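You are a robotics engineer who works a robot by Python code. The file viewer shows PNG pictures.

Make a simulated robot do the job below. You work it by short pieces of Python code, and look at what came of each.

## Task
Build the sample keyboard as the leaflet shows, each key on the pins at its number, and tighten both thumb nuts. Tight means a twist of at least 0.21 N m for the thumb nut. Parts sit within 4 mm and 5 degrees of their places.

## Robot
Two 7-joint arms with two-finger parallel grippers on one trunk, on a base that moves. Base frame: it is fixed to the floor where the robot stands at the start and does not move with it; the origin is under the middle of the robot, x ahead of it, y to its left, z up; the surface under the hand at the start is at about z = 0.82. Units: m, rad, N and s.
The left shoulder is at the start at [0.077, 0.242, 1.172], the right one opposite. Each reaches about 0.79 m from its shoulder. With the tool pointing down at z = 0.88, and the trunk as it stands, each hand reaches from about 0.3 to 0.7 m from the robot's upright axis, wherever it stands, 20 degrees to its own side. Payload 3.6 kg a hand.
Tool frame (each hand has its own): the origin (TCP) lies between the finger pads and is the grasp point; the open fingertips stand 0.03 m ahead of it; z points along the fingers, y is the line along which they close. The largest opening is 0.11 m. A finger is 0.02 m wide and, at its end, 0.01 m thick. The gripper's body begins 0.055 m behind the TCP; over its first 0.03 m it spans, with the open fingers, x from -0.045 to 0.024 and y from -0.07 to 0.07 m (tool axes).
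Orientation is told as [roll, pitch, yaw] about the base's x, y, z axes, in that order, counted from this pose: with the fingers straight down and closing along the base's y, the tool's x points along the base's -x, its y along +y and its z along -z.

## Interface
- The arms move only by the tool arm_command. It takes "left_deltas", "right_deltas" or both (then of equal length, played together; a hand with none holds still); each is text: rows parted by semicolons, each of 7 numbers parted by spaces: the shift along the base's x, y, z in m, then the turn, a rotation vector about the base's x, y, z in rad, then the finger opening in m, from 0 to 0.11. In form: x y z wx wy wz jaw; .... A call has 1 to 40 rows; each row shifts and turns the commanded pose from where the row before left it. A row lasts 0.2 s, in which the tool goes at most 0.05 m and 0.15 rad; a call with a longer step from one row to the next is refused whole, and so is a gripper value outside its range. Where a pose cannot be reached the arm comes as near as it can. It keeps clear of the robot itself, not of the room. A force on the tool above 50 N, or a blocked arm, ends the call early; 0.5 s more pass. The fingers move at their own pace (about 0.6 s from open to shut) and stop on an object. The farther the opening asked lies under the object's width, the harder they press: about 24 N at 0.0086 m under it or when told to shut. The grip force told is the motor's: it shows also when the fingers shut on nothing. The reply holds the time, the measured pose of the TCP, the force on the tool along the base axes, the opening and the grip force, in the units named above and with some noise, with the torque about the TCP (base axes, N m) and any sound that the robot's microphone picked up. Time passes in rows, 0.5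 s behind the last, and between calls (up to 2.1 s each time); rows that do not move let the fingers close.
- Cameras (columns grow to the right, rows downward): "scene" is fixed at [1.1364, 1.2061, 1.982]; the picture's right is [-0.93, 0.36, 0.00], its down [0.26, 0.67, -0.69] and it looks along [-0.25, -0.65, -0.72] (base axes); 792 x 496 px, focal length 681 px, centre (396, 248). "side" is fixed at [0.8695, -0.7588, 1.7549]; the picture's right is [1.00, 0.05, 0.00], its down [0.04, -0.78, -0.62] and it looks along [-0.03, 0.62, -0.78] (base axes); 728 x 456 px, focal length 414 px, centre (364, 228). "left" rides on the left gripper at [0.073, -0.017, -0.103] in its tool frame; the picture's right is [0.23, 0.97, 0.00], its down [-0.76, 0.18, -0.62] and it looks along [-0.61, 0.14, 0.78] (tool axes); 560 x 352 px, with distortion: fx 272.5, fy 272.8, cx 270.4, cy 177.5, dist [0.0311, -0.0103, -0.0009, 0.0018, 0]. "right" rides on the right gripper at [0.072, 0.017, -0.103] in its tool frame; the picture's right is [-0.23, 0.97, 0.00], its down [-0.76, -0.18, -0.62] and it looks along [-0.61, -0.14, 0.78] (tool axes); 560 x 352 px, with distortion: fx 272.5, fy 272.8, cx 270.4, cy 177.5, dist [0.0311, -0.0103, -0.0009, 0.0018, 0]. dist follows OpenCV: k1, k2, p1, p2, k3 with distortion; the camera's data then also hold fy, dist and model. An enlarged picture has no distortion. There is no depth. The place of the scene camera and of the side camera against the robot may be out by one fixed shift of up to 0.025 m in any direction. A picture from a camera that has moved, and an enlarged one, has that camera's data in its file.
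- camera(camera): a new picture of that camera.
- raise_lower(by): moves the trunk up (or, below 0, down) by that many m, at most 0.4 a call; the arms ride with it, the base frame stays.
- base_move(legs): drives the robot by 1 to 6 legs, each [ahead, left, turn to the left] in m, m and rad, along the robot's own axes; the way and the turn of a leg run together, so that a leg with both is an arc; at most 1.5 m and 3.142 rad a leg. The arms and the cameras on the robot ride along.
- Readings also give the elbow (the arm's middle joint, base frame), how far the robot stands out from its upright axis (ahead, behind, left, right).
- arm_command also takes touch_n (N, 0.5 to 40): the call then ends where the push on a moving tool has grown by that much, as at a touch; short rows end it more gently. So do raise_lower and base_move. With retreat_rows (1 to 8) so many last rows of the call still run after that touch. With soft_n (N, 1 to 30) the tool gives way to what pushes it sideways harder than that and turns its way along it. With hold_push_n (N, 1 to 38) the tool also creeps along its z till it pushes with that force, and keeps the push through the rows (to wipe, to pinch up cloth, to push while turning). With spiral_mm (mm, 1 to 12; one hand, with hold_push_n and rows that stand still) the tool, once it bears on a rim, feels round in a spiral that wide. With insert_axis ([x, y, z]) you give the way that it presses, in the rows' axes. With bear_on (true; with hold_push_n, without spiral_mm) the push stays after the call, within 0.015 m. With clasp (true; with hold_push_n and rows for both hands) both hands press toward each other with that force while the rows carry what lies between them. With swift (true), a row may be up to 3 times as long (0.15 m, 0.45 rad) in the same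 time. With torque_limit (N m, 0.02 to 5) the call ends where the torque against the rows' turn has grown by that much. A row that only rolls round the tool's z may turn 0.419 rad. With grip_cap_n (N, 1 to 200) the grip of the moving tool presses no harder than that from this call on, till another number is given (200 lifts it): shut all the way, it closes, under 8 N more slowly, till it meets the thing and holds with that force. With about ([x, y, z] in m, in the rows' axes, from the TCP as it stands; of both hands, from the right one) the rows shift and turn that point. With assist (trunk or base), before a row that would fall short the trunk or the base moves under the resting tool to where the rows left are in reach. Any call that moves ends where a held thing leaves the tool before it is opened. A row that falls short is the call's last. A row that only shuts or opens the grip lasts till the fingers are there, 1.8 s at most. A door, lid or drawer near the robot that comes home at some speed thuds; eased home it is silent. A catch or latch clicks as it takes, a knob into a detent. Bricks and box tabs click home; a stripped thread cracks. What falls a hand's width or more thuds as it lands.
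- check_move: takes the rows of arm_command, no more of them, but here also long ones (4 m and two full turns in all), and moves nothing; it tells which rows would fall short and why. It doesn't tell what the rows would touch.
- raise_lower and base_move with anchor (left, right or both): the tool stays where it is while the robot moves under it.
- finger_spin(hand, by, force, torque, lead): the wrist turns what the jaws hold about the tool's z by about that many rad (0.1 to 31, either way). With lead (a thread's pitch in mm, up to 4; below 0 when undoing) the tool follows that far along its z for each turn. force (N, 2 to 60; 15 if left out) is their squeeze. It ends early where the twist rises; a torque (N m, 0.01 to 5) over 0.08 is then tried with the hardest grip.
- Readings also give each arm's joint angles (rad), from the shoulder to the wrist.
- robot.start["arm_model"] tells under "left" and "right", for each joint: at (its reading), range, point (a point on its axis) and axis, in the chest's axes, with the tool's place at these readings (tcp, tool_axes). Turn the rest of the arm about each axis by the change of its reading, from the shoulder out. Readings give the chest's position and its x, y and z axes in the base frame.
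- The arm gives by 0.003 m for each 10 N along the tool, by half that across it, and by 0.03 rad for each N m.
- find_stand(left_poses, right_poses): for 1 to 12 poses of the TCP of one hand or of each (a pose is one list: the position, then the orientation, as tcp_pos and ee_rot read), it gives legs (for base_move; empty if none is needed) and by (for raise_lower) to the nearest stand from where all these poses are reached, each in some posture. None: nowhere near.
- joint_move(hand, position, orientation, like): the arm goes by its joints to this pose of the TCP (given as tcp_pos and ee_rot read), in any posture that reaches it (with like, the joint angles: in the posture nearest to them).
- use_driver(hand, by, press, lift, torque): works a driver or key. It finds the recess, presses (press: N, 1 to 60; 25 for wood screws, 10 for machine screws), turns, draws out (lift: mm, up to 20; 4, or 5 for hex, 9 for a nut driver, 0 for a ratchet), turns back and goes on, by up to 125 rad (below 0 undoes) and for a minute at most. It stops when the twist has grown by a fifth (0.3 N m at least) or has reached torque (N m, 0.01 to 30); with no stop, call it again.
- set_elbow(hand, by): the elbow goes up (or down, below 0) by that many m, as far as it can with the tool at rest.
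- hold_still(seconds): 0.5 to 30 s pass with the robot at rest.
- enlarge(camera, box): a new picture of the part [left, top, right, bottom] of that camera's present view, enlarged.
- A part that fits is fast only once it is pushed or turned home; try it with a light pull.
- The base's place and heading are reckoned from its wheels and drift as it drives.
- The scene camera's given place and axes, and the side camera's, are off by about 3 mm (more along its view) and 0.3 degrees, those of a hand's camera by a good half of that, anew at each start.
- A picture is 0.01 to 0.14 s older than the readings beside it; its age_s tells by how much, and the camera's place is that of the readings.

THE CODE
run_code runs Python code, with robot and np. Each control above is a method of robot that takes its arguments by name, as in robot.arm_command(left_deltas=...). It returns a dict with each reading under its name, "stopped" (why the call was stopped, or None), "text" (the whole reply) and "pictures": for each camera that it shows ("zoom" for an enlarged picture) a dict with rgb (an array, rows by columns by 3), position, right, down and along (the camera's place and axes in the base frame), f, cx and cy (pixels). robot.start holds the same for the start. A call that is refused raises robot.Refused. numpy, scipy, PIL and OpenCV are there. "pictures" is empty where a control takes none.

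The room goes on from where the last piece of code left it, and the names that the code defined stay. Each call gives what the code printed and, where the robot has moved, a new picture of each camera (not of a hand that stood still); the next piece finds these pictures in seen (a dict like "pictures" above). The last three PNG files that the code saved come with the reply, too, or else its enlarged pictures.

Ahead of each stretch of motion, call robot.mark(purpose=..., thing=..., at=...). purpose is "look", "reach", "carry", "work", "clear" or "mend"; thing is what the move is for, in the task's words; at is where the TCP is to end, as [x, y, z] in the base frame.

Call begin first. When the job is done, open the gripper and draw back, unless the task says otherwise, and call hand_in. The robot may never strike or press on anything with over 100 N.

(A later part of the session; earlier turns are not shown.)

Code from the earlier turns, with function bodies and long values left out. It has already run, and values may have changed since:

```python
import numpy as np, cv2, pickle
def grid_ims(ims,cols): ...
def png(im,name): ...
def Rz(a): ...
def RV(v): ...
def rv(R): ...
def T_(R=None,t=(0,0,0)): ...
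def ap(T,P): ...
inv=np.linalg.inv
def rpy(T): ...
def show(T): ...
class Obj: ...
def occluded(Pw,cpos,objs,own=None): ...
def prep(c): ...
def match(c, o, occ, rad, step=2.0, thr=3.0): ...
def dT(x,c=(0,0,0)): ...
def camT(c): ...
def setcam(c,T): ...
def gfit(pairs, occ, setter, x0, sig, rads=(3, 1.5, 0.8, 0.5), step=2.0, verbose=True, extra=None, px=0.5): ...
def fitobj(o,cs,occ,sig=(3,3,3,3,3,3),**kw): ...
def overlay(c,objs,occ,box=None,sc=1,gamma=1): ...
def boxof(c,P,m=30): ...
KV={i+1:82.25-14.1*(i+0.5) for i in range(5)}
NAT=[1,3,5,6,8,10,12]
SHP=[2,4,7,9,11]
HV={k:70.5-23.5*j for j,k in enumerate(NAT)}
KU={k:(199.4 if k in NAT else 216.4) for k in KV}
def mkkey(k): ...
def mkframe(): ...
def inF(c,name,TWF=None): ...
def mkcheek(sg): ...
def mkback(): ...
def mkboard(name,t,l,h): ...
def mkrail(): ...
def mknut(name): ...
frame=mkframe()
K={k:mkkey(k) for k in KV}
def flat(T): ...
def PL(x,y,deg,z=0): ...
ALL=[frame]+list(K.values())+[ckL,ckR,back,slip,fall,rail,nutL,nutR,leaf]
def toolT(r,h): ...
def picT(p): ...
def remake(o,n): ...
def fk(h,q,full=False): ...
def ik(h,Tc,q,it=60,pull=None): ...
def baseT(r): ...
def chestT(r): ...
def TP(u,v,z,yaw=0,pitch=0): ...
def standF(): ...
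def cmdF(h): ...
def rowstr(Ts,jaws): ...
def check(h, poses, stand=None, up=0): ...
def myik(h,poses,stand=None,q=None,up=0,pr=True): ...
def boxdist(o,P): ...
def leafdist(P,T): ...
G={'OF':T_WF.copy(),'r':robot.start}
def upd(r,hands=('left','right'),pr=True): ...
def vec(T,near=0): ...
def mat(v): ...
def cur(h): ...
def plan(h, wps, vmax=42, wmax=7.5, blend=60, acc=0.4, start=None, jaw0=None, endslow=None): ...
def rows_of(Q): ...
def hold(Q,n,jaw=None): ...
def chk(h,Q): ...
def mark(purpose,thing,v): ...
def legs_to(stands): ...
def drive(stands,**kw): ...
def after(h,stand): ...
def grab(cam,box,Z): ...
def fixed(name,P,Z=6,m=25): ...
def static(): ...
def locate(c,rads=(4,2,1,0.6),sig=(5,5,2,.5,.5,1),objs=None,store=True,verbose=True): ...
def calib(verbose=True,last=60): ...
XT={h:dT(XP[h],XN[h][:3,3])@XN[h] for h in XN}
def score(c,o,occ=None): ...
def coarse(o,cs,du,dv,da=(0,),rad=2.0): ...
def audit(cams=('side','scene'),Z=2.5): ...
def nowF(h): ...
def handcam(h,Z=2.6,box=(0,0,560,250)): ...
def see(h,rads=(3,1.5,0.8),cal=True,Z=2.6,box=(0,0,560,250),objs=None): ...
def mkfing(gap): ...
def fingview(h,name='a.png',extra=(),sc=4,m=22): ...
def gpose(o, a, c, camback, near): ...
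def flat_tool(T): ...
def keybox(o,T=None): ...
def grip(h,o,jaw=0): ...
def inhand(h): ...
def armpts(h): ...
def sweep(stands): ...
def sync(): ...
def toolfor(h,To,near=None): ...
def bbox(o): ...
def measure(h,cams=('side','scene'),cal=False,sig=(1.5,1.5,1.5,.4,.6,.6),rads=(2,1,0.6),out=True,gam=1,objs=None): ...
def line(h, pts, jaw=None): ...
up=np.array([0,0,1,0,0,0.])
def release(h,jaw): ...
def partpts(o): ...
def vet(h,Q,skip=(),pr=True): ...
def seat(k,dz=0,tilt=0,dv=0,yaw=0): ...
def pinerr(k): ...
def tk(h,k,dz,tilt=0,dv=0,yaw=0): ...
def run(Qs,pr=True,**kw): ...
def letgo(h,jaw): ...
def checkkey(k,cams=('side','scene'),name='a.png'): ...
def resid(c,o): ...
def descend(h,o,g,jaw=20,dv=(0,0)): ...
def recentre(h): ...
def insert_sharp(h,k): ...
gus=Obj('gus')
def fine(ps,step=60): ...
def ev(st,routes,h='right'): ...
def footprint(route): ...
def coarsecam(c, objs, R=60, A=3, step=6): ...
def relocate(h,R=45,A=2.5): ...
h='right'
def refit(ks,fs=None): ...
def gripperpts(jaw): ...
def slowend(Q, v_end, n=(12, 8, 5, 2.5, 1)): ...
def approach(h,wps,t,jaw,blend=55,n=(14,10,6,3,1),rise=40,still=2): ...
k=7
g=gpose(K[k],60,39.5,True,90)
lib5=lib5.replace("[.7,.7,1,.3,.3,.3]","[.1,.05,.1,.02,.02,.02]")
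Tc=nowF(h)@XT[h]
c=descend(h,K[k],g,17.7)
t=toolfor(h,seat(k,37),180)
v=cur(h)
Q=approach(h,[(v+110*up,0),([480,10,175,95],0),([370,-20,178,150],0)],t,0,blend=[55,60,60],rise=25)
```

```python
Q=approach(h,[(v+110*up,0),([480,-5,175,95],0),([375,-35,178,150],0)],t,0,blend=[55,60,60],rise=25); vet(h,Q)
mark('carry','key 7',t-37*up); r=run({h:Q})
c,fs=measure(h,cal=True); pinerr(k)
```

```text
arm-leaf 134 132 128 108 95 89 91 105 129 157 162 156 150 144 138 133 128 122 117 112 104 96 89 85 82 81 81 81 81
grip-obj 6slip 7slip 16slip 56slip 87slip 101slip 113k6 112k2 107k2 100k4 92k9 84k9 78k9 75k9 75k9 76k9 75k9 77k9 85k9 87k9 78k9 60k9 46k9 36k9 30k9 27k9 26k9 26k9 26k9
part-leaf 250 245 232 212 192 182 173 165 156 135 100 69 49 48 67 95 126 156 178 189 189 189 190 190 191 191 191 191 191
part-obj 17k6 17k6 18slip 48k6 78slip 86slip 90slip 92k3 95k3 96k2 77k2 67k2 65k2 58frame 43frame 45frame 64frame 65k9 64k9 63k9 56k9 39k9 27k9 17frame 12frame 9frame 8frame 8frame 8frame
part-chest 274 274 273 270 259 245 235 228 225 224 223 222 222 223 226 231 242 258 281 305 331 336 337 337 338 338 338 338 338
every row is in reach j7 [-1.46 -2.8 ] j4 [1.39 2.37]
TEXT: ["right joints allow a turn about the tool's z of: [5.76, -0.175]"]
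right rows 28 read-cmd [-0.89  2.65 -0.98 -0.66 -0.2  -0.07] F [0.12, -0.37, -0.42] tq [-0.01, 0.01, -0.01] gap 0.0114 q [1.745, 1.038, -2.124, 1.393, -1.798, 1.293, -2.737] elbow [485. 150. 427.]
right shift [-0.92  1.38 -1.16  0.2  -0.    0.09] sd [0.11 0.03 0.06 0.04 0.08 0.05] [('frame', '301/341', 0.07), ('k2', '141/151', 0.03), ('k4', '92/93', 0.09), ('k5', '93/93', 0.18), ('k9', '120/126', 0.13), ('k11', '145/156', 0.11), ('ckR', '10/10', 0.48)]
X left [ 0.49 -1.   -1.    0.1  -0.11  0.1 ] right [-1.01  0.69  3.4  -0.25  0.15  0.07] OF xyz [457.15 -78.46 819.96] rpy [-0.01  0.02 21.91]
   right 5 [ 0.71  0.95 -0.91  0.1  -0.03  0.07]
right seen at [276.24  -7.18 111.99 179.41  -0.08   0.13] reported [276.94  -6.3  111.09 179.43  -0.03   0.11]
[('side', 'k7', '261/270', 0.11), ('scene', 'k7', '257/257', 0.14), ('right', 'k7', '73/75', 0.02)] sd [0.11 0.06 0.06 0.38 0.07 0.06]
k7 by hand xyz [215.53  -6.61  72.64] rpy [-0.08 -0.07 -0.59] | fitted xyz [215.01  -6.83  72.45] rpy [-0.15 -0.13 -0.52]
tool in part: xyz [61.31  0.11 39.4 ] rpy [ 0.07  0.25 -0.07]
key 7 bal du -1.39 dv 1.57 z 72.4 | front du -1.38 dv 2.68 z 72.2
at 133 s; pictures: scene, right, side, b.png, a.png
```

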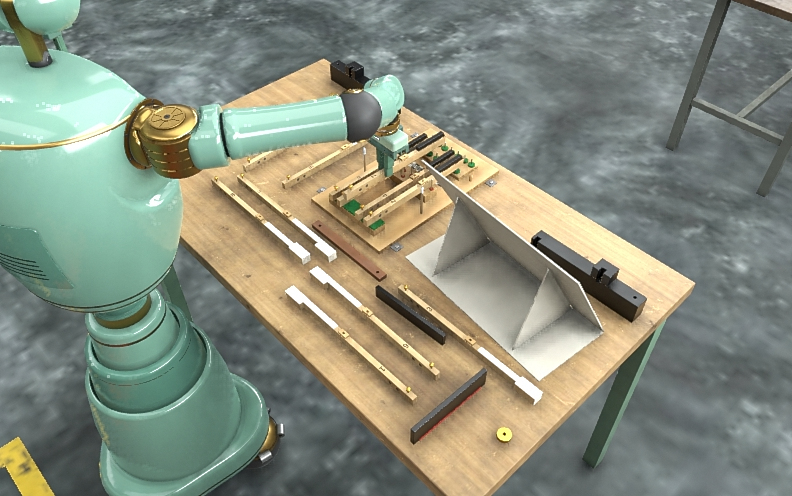

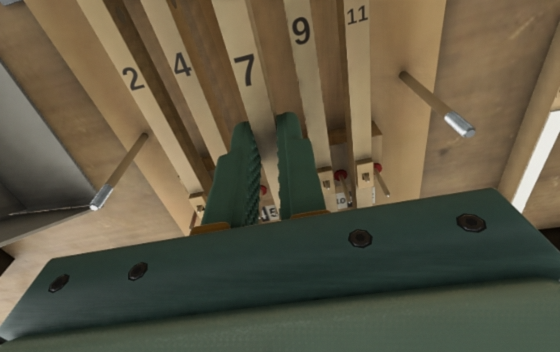

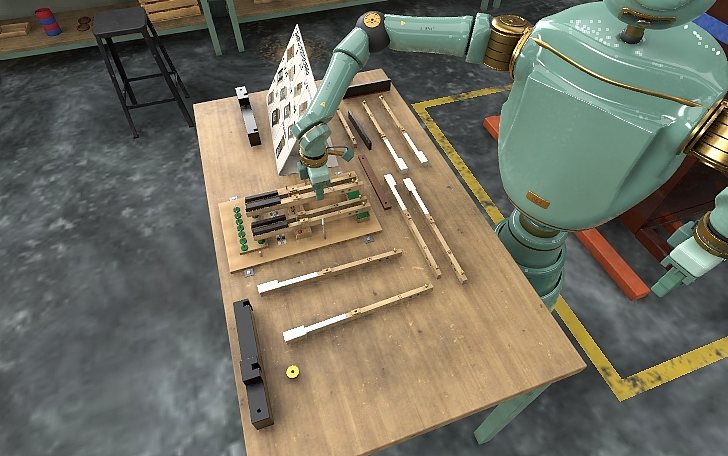

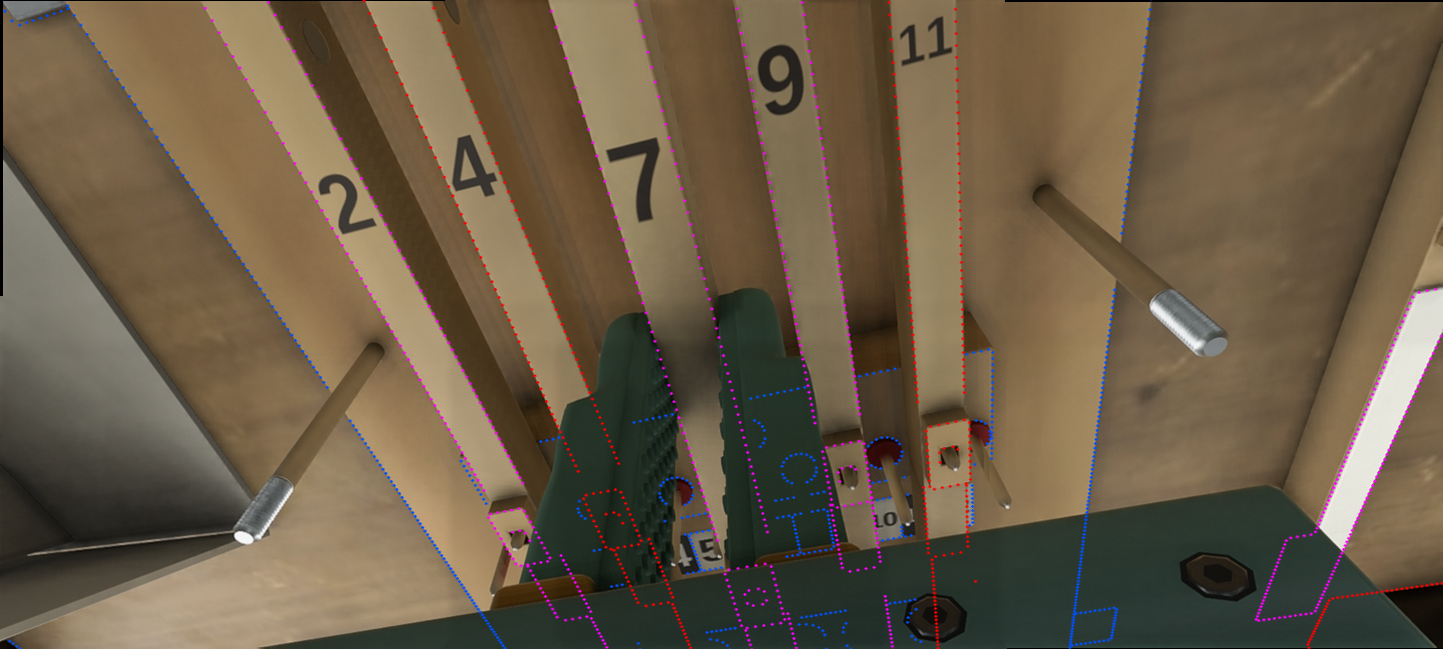

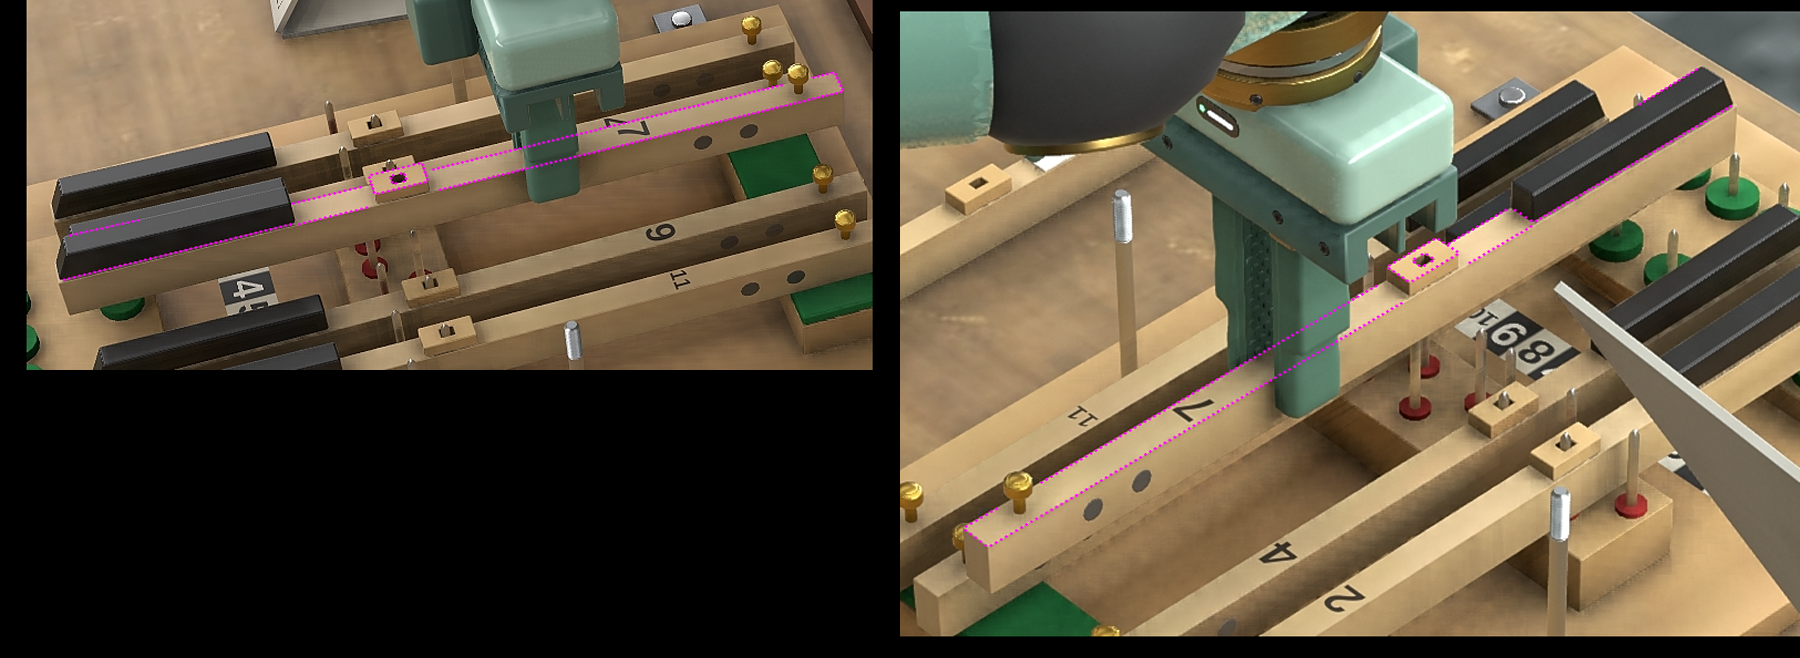

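```python
def gain(h,k,tv,g=0.75):
    # aim short of the full sideways correction
    e=tk(h,k,K[k].T[2,3]-36.9)-cur(h); e[2]=0; return tv-(1-g)*e
f=lambda z: gain(h,k,tk(h,k,z,0,-0.2),0.85)
Q=hold(line(h,[(f(33),2),(f(25),5)]),2)
mark('work','key 7',tk(h,k,0)); r=run({h:Q},touch_n=4.5); print('expected',show(K[k].T))
c,fs=measure(h,out=False); pinerr(k); png(overlay(c,[K[k]],ALL),'b.png')
```

```text
TEXT: ["right joints allow a turn about the tool's z of: [5.76, -0.175]"]
right rows 9 read-cmd [-1.6  -1.47  0.83  0.03 -0.1  -0.15] F [-0.29, 0.2, -0.87] tq [0.02, -0.03, -0.04] gap 0.0114 q [1.714, 1.025, -2.121, 1.377, -1.791, 1.265, -2.735] elbow [483. 145. 423.]
expected xyz [216.3   -8.47  61.72] rpy [-0.13 -0.17 -0.04]
right shift [-0.65 -0.39 -0.68  0.02  0.03 -0.02] sd [0.12 0.03 0.06 0.04 0.07 0.05] [('frame', '261/322', 0.07), ('k2', '143/158', 0.04), ('k4', '94/112', 0.09), ('k5', '78/78', 0.09), ('k9', '108/125', 0.11), ('k11', '136/148', 0.07), ('ckR', '6/6', 0.67)]
right seen at [276.86  -8.72 100.63 179.88  -0.05   0.09] reported [276.6   -8.9  101.24 179.92  -0.01   0.06]
[('side', 'k7', '262/270', 0.07), ('scene', 'k7', '250/258', 0.13), ('right', 'k7', '74/79', 0.02)] sd [0.11 0.05 0.06 0.38 0.07 0.06]
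k7 by hand xyz [215.65  -8.85  61.05] rpy [-0.12 -0.16 -0.05] | fitted xyz [215.75  -8.88  61.09] rpy [-0.13 -0.2  -0.07]
tool in part: xyz [61.25  0.14 39.32] rpy [ 0.08  0.29 -0.06]
key 7 bal du -0.65 dv -0.48 z 61.1 | front du -0.65 dv -0.35 z 60.7
at 135 s; pictures: scene, right, side, b.png
```

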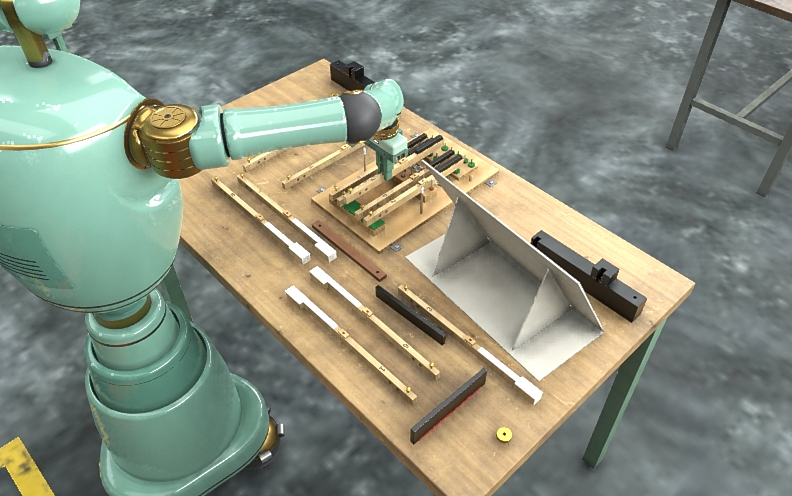

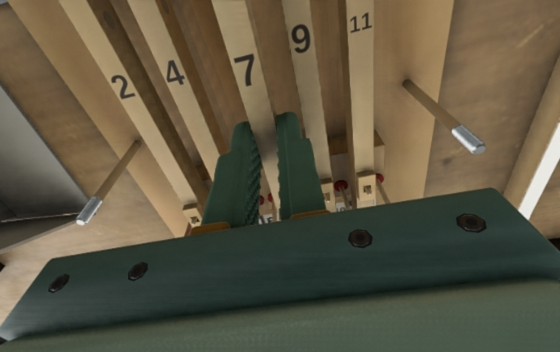

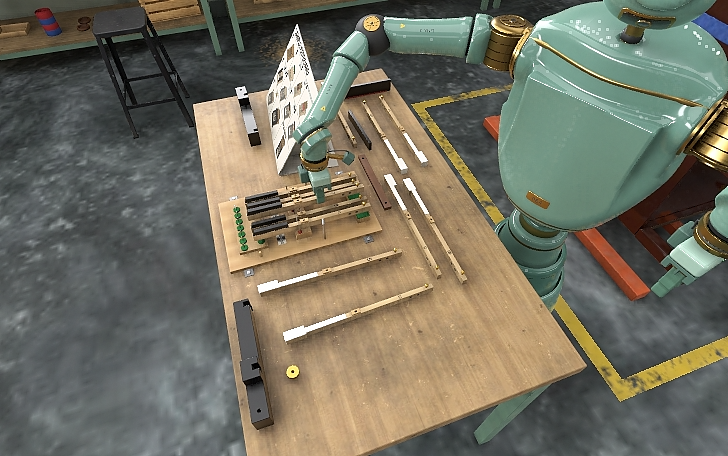

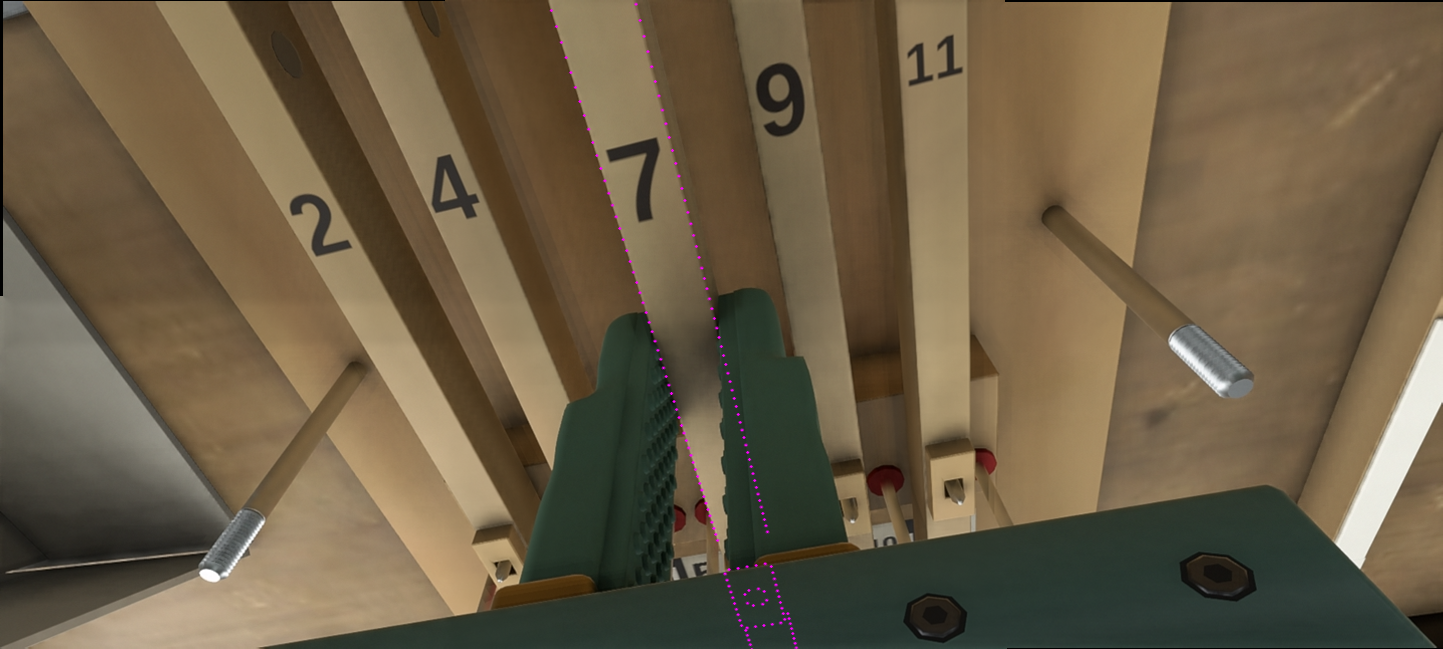

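```python
f=lambda z: gain(h,k,tk(h,k,z,0,-0.1),0.7)
Q=hold(line(h,[(f(9),4),(f(4),3),(f(0.2),2)]),1); r=run({h:Q},touch_n=4.5)
c,fs=measure(h); pinerr(k)
```

```text
TEXT: ["right joints allow a turn about the tool's z of: [5.76, -0.175]"]
right rows 10 read-cmd [1.33 0.4  0.56 0.44 0.22 0.15] F [0.0, 0.1, -0.8] tq [0.0, -0.01, 0.01] gap 0.0114 q [1.653, 1.005, -2.114, 1.347, -1.787, 1.206, -2.723] elbow [482. 141. 411.]
right shift [ 2.07  0.66  0.83 -0.01  0.12 -0.03] sd [0.21 0.03 0.06 0.05 0.07 0.06] [('frame', '182/242', 0.05), ('k2', '131/132', 0.04), ('k4', '97/104', 0.07), ('k5', '29/29', 0.09), ('k9', '87/102', 0.04), ('k11', '102/111', 0.04)]
right seen at [279.54  -7.83  77.26 180.35   0.26   0.45] reported [278.5   -8.26  77.59 180.4    0.3    0.35]
[('side', 'k7', '255/267', 0.09), ('scene', 'k7', '253/257', 0.14), ('right', 'k7', '80/87', 0.04)] sd [0.12 0.05 0.06 0.38 0.07 0.06]
k7 by hand xyz [218.19  -8.28  38.1 ] rpy [0.18 0.16 0.41] | fitted xyz [216.66  -8.23  38.11] rpy [0.15 0.16 0.33]
tool in part: xyz [62.78  0.14 39.32] rpy [0.11 0.29 0.02]
key 7 bal du 0.26 dv 0.16 z 38.1 | front du 0.26 dv -0.54 z 38.4
at 137 s; pictures: scene, right, side, b.png, a.png
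```

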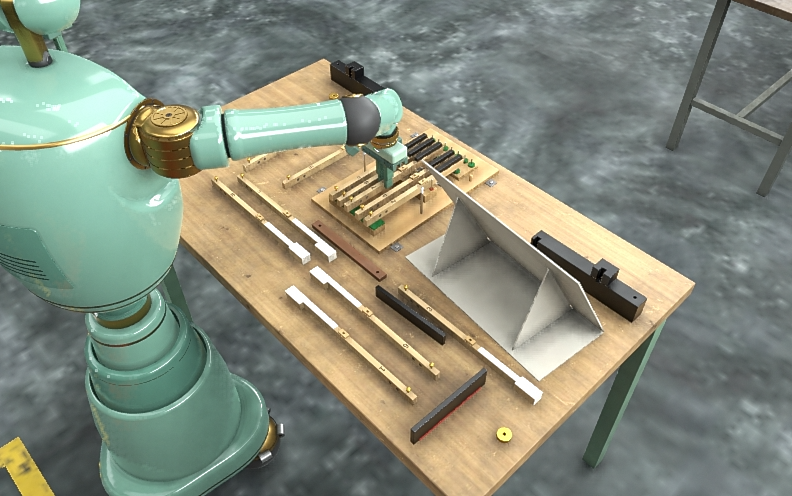

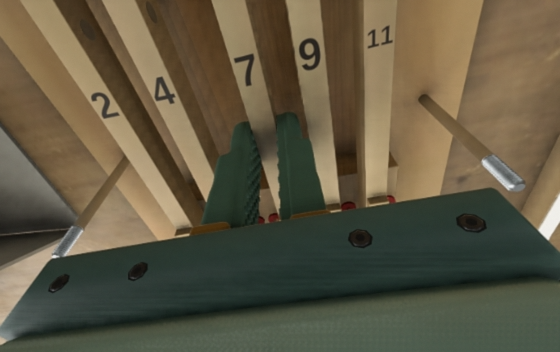

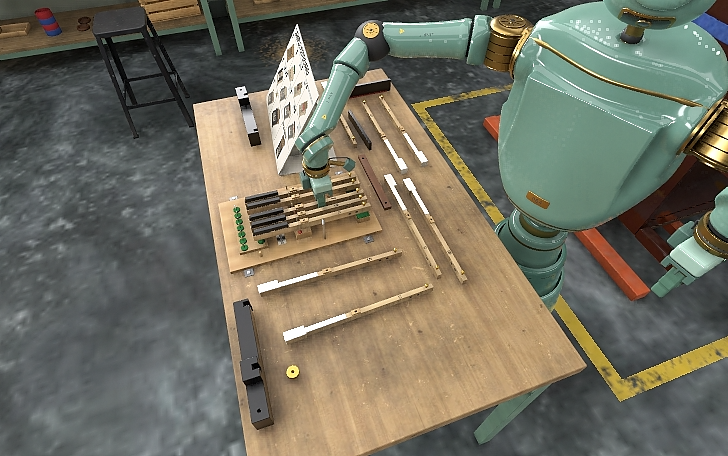

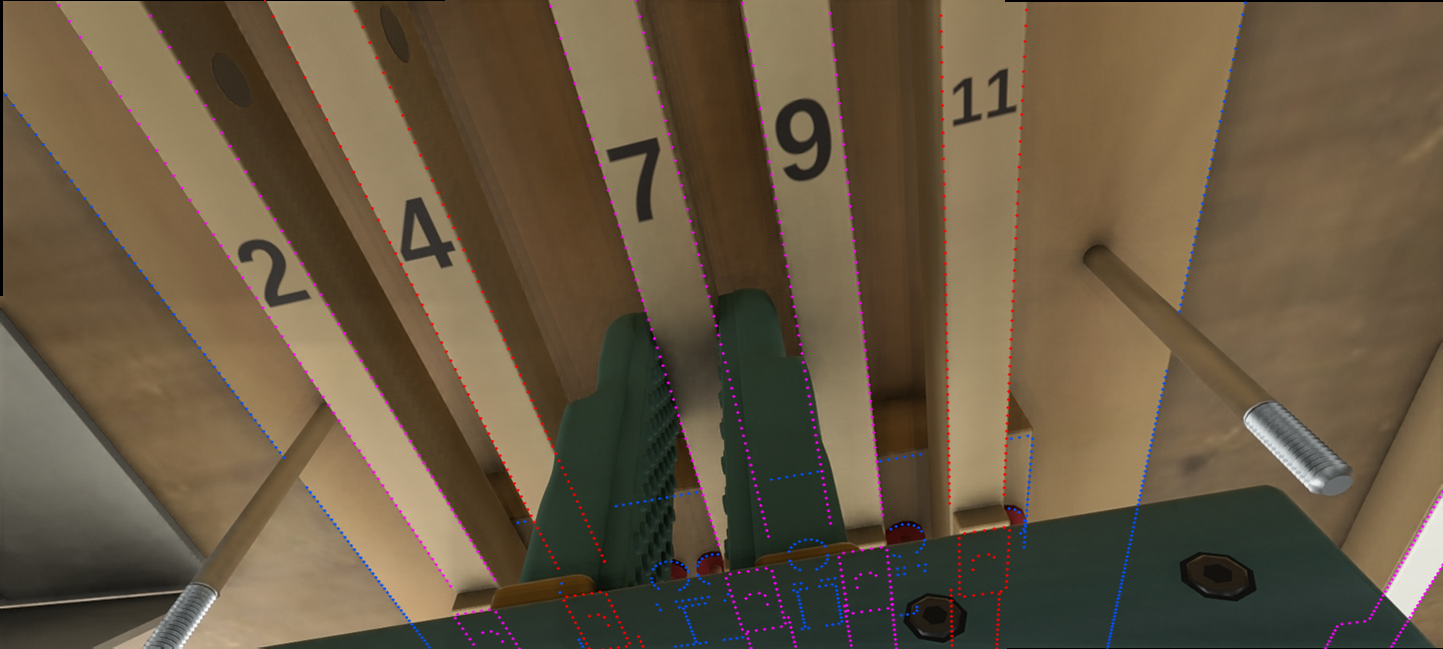

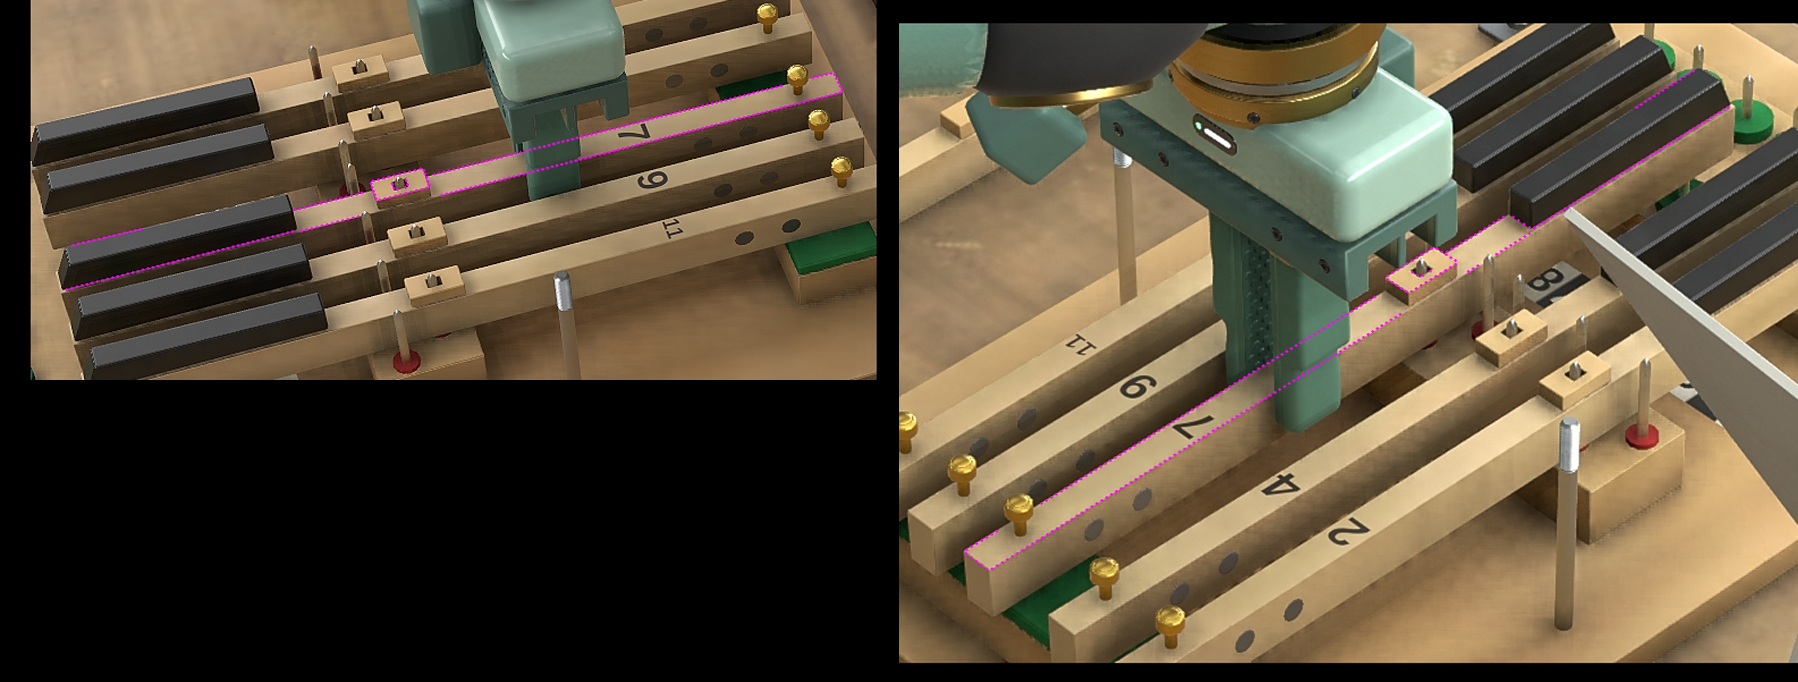

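```python
import inspect
names=['plan','approach','line','hold','run','vet','chk','check','mark','gpose','descend','grip','recentre','inhand','toolfor','tk','gain','insert_sharp','letgo','sync','see','measure','pinerr','refit','checkkey','seat','cur','nowF','drive','relocate','fitobj','resid','overlay','fixed','audit']
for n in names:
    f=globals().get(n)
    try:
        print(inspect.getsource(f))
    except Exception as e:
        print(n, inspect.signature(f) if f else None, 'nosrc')
print(cur('right'), nowF('right'))
```

```text
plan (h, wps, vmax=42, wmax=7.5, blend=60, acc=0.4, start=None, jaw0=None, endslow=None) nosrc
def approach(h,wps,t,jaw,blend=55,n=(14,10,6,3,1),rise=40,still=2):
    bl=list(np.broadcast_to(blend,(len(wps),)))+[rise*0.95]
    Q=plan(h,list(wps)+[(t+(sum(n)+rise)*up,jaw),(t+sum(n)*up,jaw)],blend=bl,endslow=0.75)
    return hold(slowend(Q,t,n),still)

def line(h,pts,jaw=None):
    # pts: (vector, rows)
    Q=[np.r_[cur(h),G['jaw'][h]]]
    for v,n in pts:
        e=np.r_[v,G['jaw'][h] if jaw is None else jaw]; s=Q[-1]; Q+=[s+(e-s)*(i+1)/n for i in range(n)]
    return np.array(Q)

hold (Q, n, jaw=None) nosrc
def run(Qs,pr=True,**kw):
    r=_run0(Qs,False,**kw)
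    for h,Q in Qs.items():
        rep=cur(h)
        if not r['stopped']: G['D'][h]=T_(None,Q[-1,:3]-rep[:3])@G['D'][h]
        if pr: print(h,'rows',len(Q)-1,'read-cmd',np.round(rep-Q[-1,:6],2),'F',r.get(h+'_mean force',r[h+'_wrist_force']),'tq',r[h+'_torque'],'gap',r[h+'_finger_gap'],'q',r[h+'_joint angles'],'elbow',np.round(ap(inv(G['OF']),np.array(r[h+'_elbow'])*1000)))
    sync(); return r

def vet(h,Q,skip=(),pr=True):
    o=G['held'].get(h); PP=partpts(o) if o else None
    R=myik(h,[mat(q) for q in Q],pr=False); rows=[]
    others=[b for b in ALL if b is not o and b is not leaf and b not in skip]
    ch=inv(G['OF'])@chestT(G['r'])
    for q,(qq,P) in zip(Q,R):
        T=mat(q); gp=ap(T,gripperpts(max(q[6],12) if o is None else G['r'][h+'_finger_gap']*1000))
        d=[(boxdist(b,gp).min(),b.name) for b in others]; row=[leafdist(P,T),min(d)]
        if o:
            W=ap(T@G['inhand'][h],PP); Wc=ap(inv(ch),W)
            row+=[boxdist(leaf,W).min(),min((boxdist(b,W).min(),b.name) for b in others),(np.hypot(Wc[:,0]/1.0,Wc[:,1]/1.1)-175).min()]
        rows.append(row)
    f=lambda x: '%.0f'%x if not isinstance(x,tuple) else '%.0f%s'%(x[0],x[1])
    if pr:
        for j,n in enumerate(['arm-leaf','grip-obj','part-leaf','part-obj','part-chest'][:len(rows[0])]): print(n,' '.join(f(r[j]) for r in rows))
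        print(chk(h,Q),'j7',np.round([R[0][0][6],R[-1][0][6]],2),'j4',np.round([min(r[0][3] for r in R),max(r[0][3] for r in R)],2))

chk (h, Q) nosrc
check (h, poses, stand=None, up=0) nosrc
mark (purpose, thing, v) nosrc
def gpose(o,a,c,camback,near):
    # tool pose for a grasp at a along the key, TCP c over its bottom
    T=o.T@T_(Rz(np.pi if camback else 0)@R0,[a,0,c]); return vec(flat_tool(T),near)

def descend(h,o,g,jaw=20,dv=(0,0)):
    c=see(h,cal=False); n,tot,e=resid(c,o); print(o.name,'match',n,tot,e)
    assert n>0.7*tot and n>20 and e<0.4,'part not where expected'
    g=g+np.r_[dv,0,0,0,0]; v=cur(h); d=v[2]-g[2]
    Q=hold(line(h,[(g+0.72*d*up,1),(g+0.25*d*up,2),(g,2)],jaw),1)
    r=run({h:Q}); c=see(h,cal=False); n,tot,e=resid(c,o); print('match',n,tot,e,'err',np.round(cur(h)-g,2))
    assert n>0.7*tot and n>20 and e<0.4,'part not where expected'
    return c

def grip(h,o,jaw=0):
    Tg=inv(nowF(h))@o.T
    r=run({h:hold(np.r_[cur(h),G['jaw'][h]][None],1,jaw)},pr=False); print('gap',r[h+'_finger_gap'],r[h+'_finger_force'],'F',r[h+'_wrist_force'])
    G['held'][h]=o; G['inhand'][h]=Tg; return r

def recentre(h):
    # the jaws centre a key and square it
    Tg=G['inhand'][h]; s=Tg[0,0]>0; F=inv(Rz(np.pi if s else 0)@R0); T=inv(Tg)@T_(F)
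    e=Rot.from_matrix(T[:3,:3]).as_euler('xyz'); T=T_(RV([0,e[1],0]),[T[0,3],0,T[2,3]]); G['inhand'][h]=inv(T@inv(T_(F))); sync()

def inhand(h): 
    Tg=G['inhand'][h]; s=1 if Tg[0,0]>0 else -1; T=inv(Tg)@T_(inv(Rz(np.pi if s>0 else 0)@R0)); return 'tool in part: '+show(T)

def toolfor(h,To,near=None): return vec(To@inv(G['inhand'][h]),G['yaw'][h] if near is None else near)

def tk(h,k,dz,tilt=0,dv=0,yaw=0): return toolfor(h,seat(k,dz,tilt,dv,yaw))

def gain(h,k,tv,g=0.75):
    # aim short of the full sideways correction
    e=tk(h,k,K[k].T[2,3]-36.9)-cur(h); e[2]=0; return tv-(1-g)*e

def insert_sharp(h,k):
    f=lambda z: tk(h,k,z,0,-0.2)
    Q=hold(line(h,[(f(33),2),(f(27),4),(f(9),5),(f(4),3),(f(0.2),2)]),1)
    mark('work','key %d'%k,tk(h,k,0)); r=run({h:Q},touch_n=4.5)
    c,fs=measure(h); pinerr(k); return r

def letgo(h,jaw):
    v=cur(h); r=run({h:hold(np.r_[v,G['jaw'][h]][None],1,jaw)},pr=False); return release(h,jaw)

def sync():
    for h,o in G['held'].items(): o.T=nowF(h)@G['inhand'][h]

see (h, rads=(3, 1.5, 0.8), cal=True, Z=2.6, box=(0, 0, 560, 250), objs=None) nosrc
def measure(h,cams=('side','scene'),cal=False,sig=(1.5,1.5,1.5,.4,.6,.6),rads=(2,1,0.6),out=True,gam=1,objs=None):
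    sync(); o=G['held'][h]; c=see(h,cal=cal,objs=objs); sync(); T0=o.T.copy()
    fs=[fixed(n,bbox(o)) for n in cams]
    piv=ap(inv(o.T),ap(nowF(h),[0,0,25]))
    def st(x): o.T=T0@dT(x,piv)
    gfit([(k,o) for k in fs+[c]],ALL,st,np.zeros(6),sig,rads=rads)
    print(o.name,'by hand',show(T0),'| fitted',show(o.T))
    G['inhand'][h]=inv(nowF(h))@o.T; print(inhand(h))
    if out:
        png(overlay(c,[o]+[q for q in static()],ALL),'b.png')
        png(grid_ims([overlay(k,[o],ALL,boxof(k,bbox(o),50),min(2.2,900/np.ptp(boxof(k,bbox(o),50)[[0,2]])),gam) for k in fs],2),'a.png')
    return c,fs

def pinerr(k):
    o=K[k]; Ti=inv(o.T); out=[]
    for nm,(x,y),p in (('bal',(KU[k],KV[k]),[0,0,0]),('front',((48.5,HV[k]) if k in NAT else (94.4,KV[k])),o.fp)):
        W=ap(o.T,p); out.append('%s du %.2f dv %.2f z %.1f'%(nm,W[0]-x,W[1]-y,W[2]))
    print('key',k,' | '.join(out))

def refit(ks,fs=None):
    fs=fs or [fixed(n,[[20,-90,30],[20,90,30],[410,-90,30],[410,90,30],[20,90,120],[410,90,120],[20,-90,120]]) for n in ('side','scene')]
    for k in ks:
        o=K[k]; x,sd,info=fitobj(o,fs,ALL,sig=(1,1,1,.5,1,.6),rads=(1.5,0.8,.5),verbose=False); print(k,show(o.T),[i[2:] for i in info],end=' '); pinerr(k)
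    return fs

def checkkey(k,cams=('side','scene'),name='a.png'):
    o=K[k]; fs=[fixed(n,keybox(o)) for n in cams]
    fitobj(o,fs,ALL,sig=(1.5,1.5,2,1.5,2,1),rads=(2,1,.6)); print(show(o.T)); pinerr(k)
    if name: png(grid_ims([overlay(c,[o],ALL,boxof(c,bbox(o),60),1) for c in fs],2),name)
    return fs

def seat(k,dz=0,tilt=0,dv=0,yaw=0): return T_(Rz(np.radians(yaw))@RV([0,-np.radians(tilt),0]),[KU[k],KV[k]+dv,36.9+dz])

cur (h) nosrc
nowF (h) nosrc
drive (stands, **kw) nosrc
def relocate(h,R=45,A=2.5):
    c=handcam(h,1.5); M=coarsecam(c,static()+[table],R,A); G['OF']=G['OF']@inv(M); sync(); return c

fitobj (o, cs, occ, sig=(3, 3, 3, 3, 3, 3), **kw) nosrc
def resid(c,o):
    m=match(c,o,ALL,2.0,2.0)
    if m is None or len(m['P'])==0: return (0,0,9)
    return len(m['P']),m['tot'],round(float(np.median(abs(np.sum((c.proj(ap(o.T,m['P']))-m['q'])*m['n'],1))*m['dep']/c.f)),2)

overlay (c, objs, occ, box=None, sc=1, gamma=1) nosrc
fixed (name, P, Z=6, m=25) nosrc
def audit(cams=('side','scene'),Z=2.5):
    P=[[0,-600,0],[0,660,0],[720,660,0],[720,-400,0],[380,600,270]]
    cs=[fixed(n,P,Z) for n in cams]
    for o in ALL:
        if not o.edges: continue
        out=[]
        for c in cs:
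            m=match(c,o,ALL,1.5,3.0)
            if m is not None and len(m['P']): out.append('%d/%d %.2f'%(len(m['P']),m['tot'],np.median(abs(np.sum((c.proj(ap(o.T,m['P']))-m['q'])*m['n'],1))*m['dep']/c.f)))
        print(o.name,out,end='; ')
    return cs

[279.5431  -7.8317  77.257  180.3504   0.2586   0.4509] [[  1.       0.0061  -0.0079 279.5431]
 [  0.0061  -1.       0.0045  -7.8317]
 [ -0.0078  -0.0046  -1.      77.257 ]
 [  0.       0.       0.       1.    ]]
at 137 s; pictures: none, as the robot has not moved
```

```python
print(KU,KV,HV)
for k in NAT: print(k,show(K[k].T),K[k].fp)
import inspect
print(G['jaw'],G['yaw'],G['held'].keys())
for k in (12,10,8,6,5,3,1):
    cb=k not in (1,6)
    print(k,np.round(gpose(K[k],82,42,cb,180 if k in(5,10) else 90),1))
print([ (np.round(b,1)) for b in K[12].boxes] if hasattr(K[12],'boxes') else dir(K[12]))
```

```text
{1: 199.4, 2: 216.4, 3: 199.4, 4: 216.4, 5: 199.4, 6: 199.4, 7: 216.4, 8: 199.4, 9: 216.4, 10: 199.4, 11: 216.4, 12: 199.4} {1: 75.2, 2: 61.1, 3: 47.0, 4: 32.9, 5: 18.800000000000004, 6: 5.035714285714286, 7: -8.392857142857142, 8: -21.82142857142857, 9: -35.25, 10: -48.67857142857143, 11: -62.10714285714286, 12: -75.53571428571429} {1: 70.5, 3: 47.0, 5: 23.5, 6: 0.0, 8: -23.5, 10: -47.0, 12: -70.5}
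1 xyz [634.79 254.69   0.  ] rpy [ 0.    0.   90.43] [-150.9   -4.7    0. ]
3 xyz [461.24 442.98   0.  ] rpy [  0.     0.   -89.96] [-150.9    0.     0. ]
5 xyz [ 234.85 -210.73    0.  ] rpy [ 0.    0.   -0.24] [-150.9    4.7    0. ]
6 xyz [562.33 246.38   0.  ] rpy [ 0.    0.   89.97] [-150.9      -5.0357    0.    ]
8 xyz [ 557.28 -144.92    0.  ] rpy [  0.     0.   -90.01] [-150.9      -1.6786    0.    ]
10 xyz [ 267.71 -344.13    0.  ] rpy [0.   0.   2.23] [-150.9       1.6786    0.    ]
12 xyz [ 502.94 -109.76    0.  ] rpy [  0.     0.   -89.94] [-150.9       5.0357    0.    ]
{'left': np.float64(30.0), 'right': np.float64(0.0)} {'left': np.float64(100.1811892492659), 'right': np.float64(180.36717862998833)} dict_keys(['right'])
12 [ 503.  -191.8   42.    90.1    0.     0. ]
10 [ 349.7 -340.9   42.   182.2    0.     0. ]
8 [ 557.3 -226.9   42.    90.     0.     0. ]
6 [562.4 328.4  42.   90.    0.    0. ]
5 [ 316.8 -211.1   42.   179.8    0.     0. ]
3 [461.3 361.   42.   90.    0.    0. ]
1 [634.2 336.7  42.   90.4   0.    0. ]
[array([[-11. ,  -5.4,  20. ],
       [ 11. ,   5.4,  25.9]]), array([[182. ,  -4.5,  20. ],
       [192. ,   4.5,  35. ]]), array([[-125.,   -6.,    0.],
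       [ 205.,    6.,   20.]]), array([[-125. ,   -6.2,   20. ],
       [ -25. ,    6.2,   21.9]]), array([[-175. ,   -6.2,    0. ],
       [-125. ,   16.3,   21.9]])]
at 137 s; pictures: none, as the robot has not moved
```

```python
h='right'
def where(o,cams=('side','scene')):
    fs=[fixed(n,bbox(o)) for n in cams]; print(o.name,[resid(c,o) for c in fs]); return fs
for k in NAT: where(K[k])
g=gpose(K[12],82,42,True,90); v0=cur(h)
st=np.r_[v0,16.5]
Q=plan(h,[(v0+75*up,16.5),(g+110*up,22),(g+45*up,22)],blend=[40,45],jaw0=16.5)
print(np.round(Q,1))
hd=G['held'].pop(h); vet(h,Q); G['held'][h]=hd
```

```text
k1 [(385, 387, 0.07), (392, 392, 0.06)]
k3 [(189, 190, 0.05), (392, 392, 0.06)]
k5 [(393, 393, 0.07), (213, 324, 0.09)]
k6 [(386, 387, 0.05), (392, 392, 0.07)]
k8 [(392, 392, 0.07), (388, 388, 0.06)]
k10 [(393, 393, 0.08), (71, 111, 0.14)]
k12 [(392, 393, 0.06), (388, 388, 0.06)]
[[ 279.5   -7.8   77.3  180.4    0.3    0.5   16.5]
 [ 279.5   -7.8   87.1  180.4    0.3    0.5   16.5]
 [ 279.5   -7.8  113.3  180.3    0.3    0.5   16.5]
 [ 288.9  -15.5  149.2  176.6    0.2    0.4   16.7]
 [ 307.   -30.4  152.2  169.3    0.2    0.4   17.2]
 [ 325.1  -45.3  152.2  161.9    0.2    0.4   17.6]
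 [ 343.2  -60.3  152.2  154.6    0.2    0.3   18.1]
 [ 361.4  -75.2  152.2  147.3    0.2    0.3   18.5]
 [ 379.5  -90.1  152.1  140.     0.1    0.2   19. ]
 [ 397.6 -105.   152.1  132.6    0.1    0.2   19.4]
 [ 415.7 -119.9  152.1  125.3    0.1    0.2   19.9]
 [ 433.9 -134.8  152.1  118.     0.1    0.1   20.3]
 [ 452.  -149.8  152.1  110.7    0.1    0.1   20.7]
 [ 470.1 -164.7  152.   103.4    0.     0.1   21.2]
 [ 488.2 -179.6  151.2   96.     0.     0.    21.6]
 [ 502.3 -191.1  123.    90.4    0.     0.    22. ]
 [ 503.  -191.8   96.8   90.1    0.     0.    22. ]
 [ 503.  -191.8   87.    90.1    0.     0.    22. ]]
arm-leaf 84 87 97 113 125 128 132 136 141 146 152 156 158 155 153 145 138 135
grip-obj 2k9 2k9 25k7 61k7 64k7 65k9 55k9 50k11 50k11 55k11 69k11 87k11 96k5 95k5 97k5 73k12 47k12 37k12
every row is in reach j7 [-2.72 -0.16] j4 [1.35 2.16]
at 137 s; pictures: scene, side, 792_zoom.png, 793_zoom.png, 794_zoom.png
```

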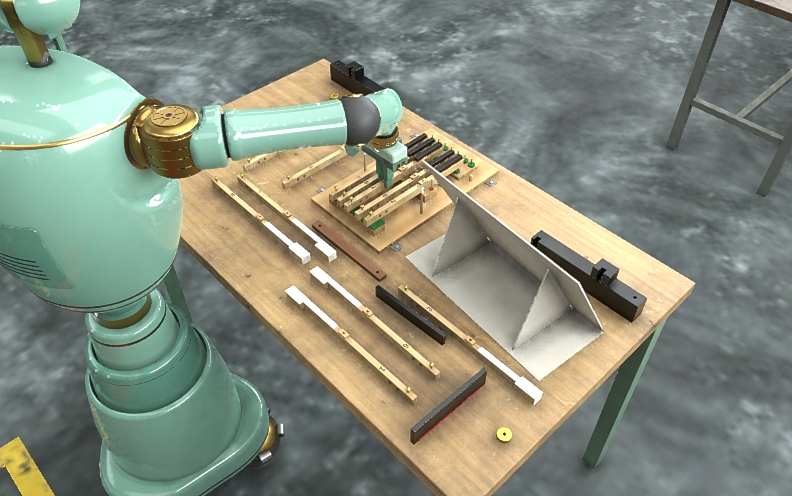

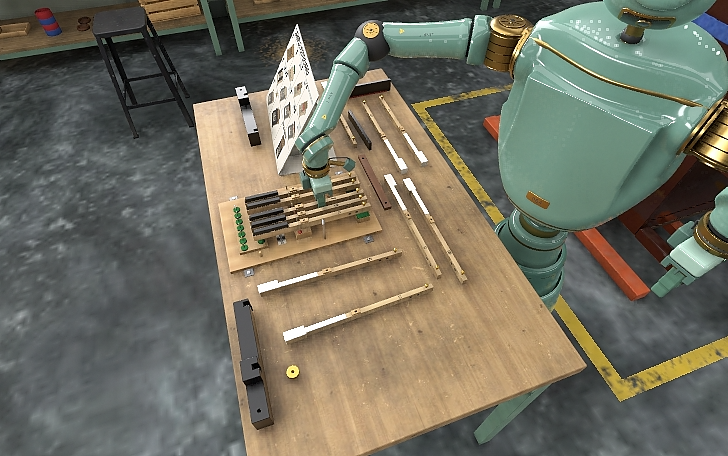

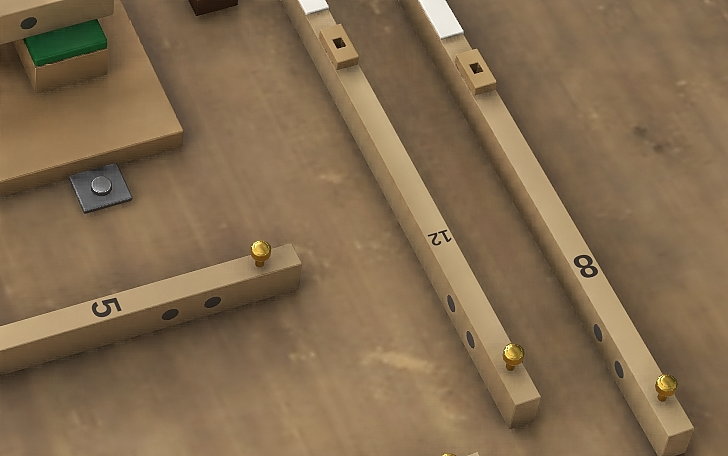

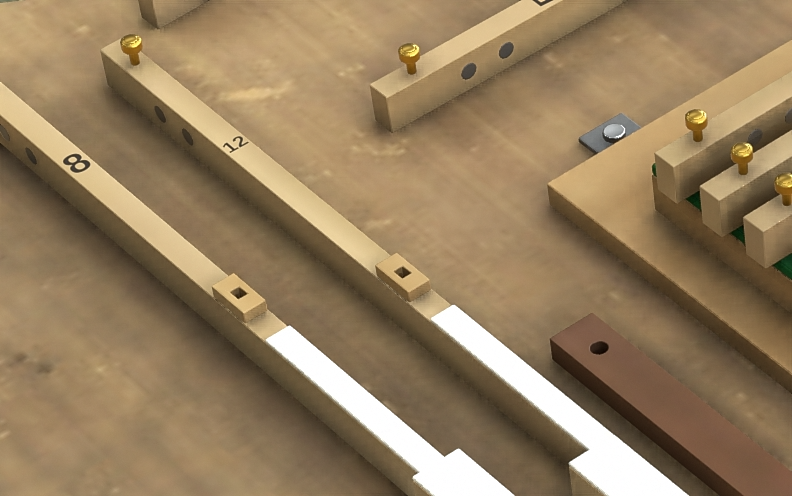

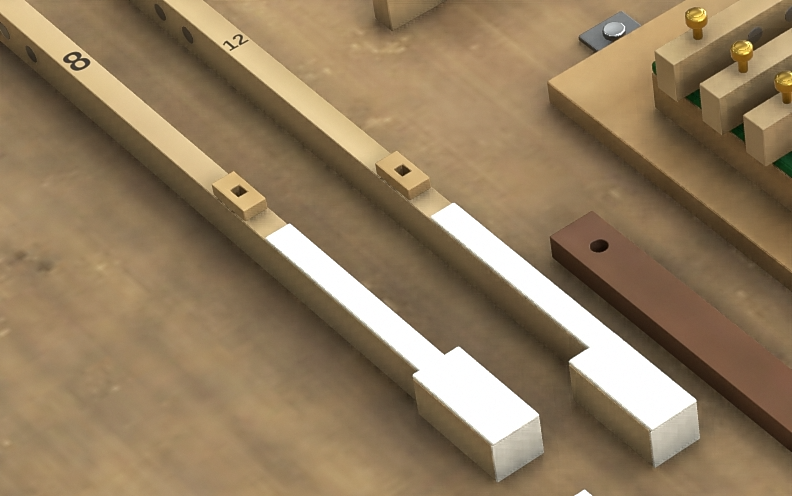

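```python
mark('clear','key 7',v0+75*up); letgo(h,16.5); K[7].T=seat(7)
mark('reach','key 12',g)
Q=hold(plan(h,[(v0+75*up,16.5),(g+110*up,22),(g+45*up,22)],blend=[40,45]),2)
r=run({h:Q}); print(r['stopped'])
c=see(h); print(resid(c,K[12]), np.round(cur(h)-g,2))
fs=refit([2,4,7,9,11])
png(overlay(c,[K[12],K[8],frame],ALL),'b.png')
png(grid_ims([overlay(k,[K[j] for j in SHP],ALL) for k in fs],2),'a.png')
```

```text
TEXT: ["right joints allow a turn about the tool's z of: [5.76, -0.175]"]
TEXT: ["right joints allow a turn about the tool's z of: [3.665, -3.142]"]
right rows 19 read-cmd [ 0.12 -0.34 -0.46 -0.   -0.25  0.01] F [0.32, -0.04, -0.47] tq [0.02, 0.01, 0.01] gap 0.0216 q [1.527, 0.78, -1.943, 2.096, -2.325, 1.445, -0.148] elbow [457.  72. 384.]
None
right shift [-0.49 -0.97  0.51  0.07  0.13 -0.11] sd [0.07 0.14 0.17 0.19 0.15 0.09] [('frame', '105/112', 0.1), ('k5', '83/83', 0.07), ('k8', '103/103', 0.03), ('k11', '7/7', 0.48), ('k12', '135/137', 0.05), ('rail', '1/7', 0.83)]
X left [ 0.49 -1.   -1.    0.1  -0.11  0.1 ] right [-1.01  0.67  3.4  -0.25  0.15  0.07] OF xyz [456.77 -78.66 819.78] rpy [-0.    0.02 21.94]
   right 5 [-0.12  0.34 -0.18 -0.   -0.31  0.16]
right seen at [ 502.41 -192.72   87.34   90.06   -0.21   -0.09] reported [ 502.31 -192.43   87.33   90.09   -0.21   -0.09]
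(135, 137, 0.05) [-0.62 -0.97 45.34 -0.01 -0.21 -0.09]
2 xyz [216.01  60.61  37.24] rpy [-0.54  0.13  0.01] [('288/290', 0.08), ('263/263', 0.09)] key 2 bal du -0.39 dv -0.49 z 37.2 | front du -0.39 dv -0.51 z 37.5
4 xyz [216.21  32.23  37.1 ] rpy [-0.28  0.03 -0.25] [('277/290', 0.09), ('274/274', 0.1)] key 4 bal du -0.19 dv -0.67 z 37.1 | front du -0.18 dv -0.13 z 37.2
7 xyz [216.76  -8.31  37.24] rpy [-0.1   0.11  0.21] [('280/291', 0.07), ('286/288', 0.12)] key 7 bal du 0.36 dv 0.08 z 37.2 | front du 0.36 dv -0.36 z 37.5
9 xyz [216.9  -35.82  37.25] rpy [-0.33  0.11 -0.34] [('277/291', 0.05), ('288/288', 0.12)] key 9 bal du 0.50 dv -0.57 z 37.3 | front du 0.50 dv 0.15 z 37.5
11 xyz [217.21 -61.8   37.22] rpy [-0.03  0.13  0.17] [('272/283', 0.06), ('281/283', 0.11)] key 11 bal du 0.81 dv 0.31 z 37.2 | front du 0.81 dv -0.05 z 37.5
at 141 s; pictures: scene, right, side, b.png
```

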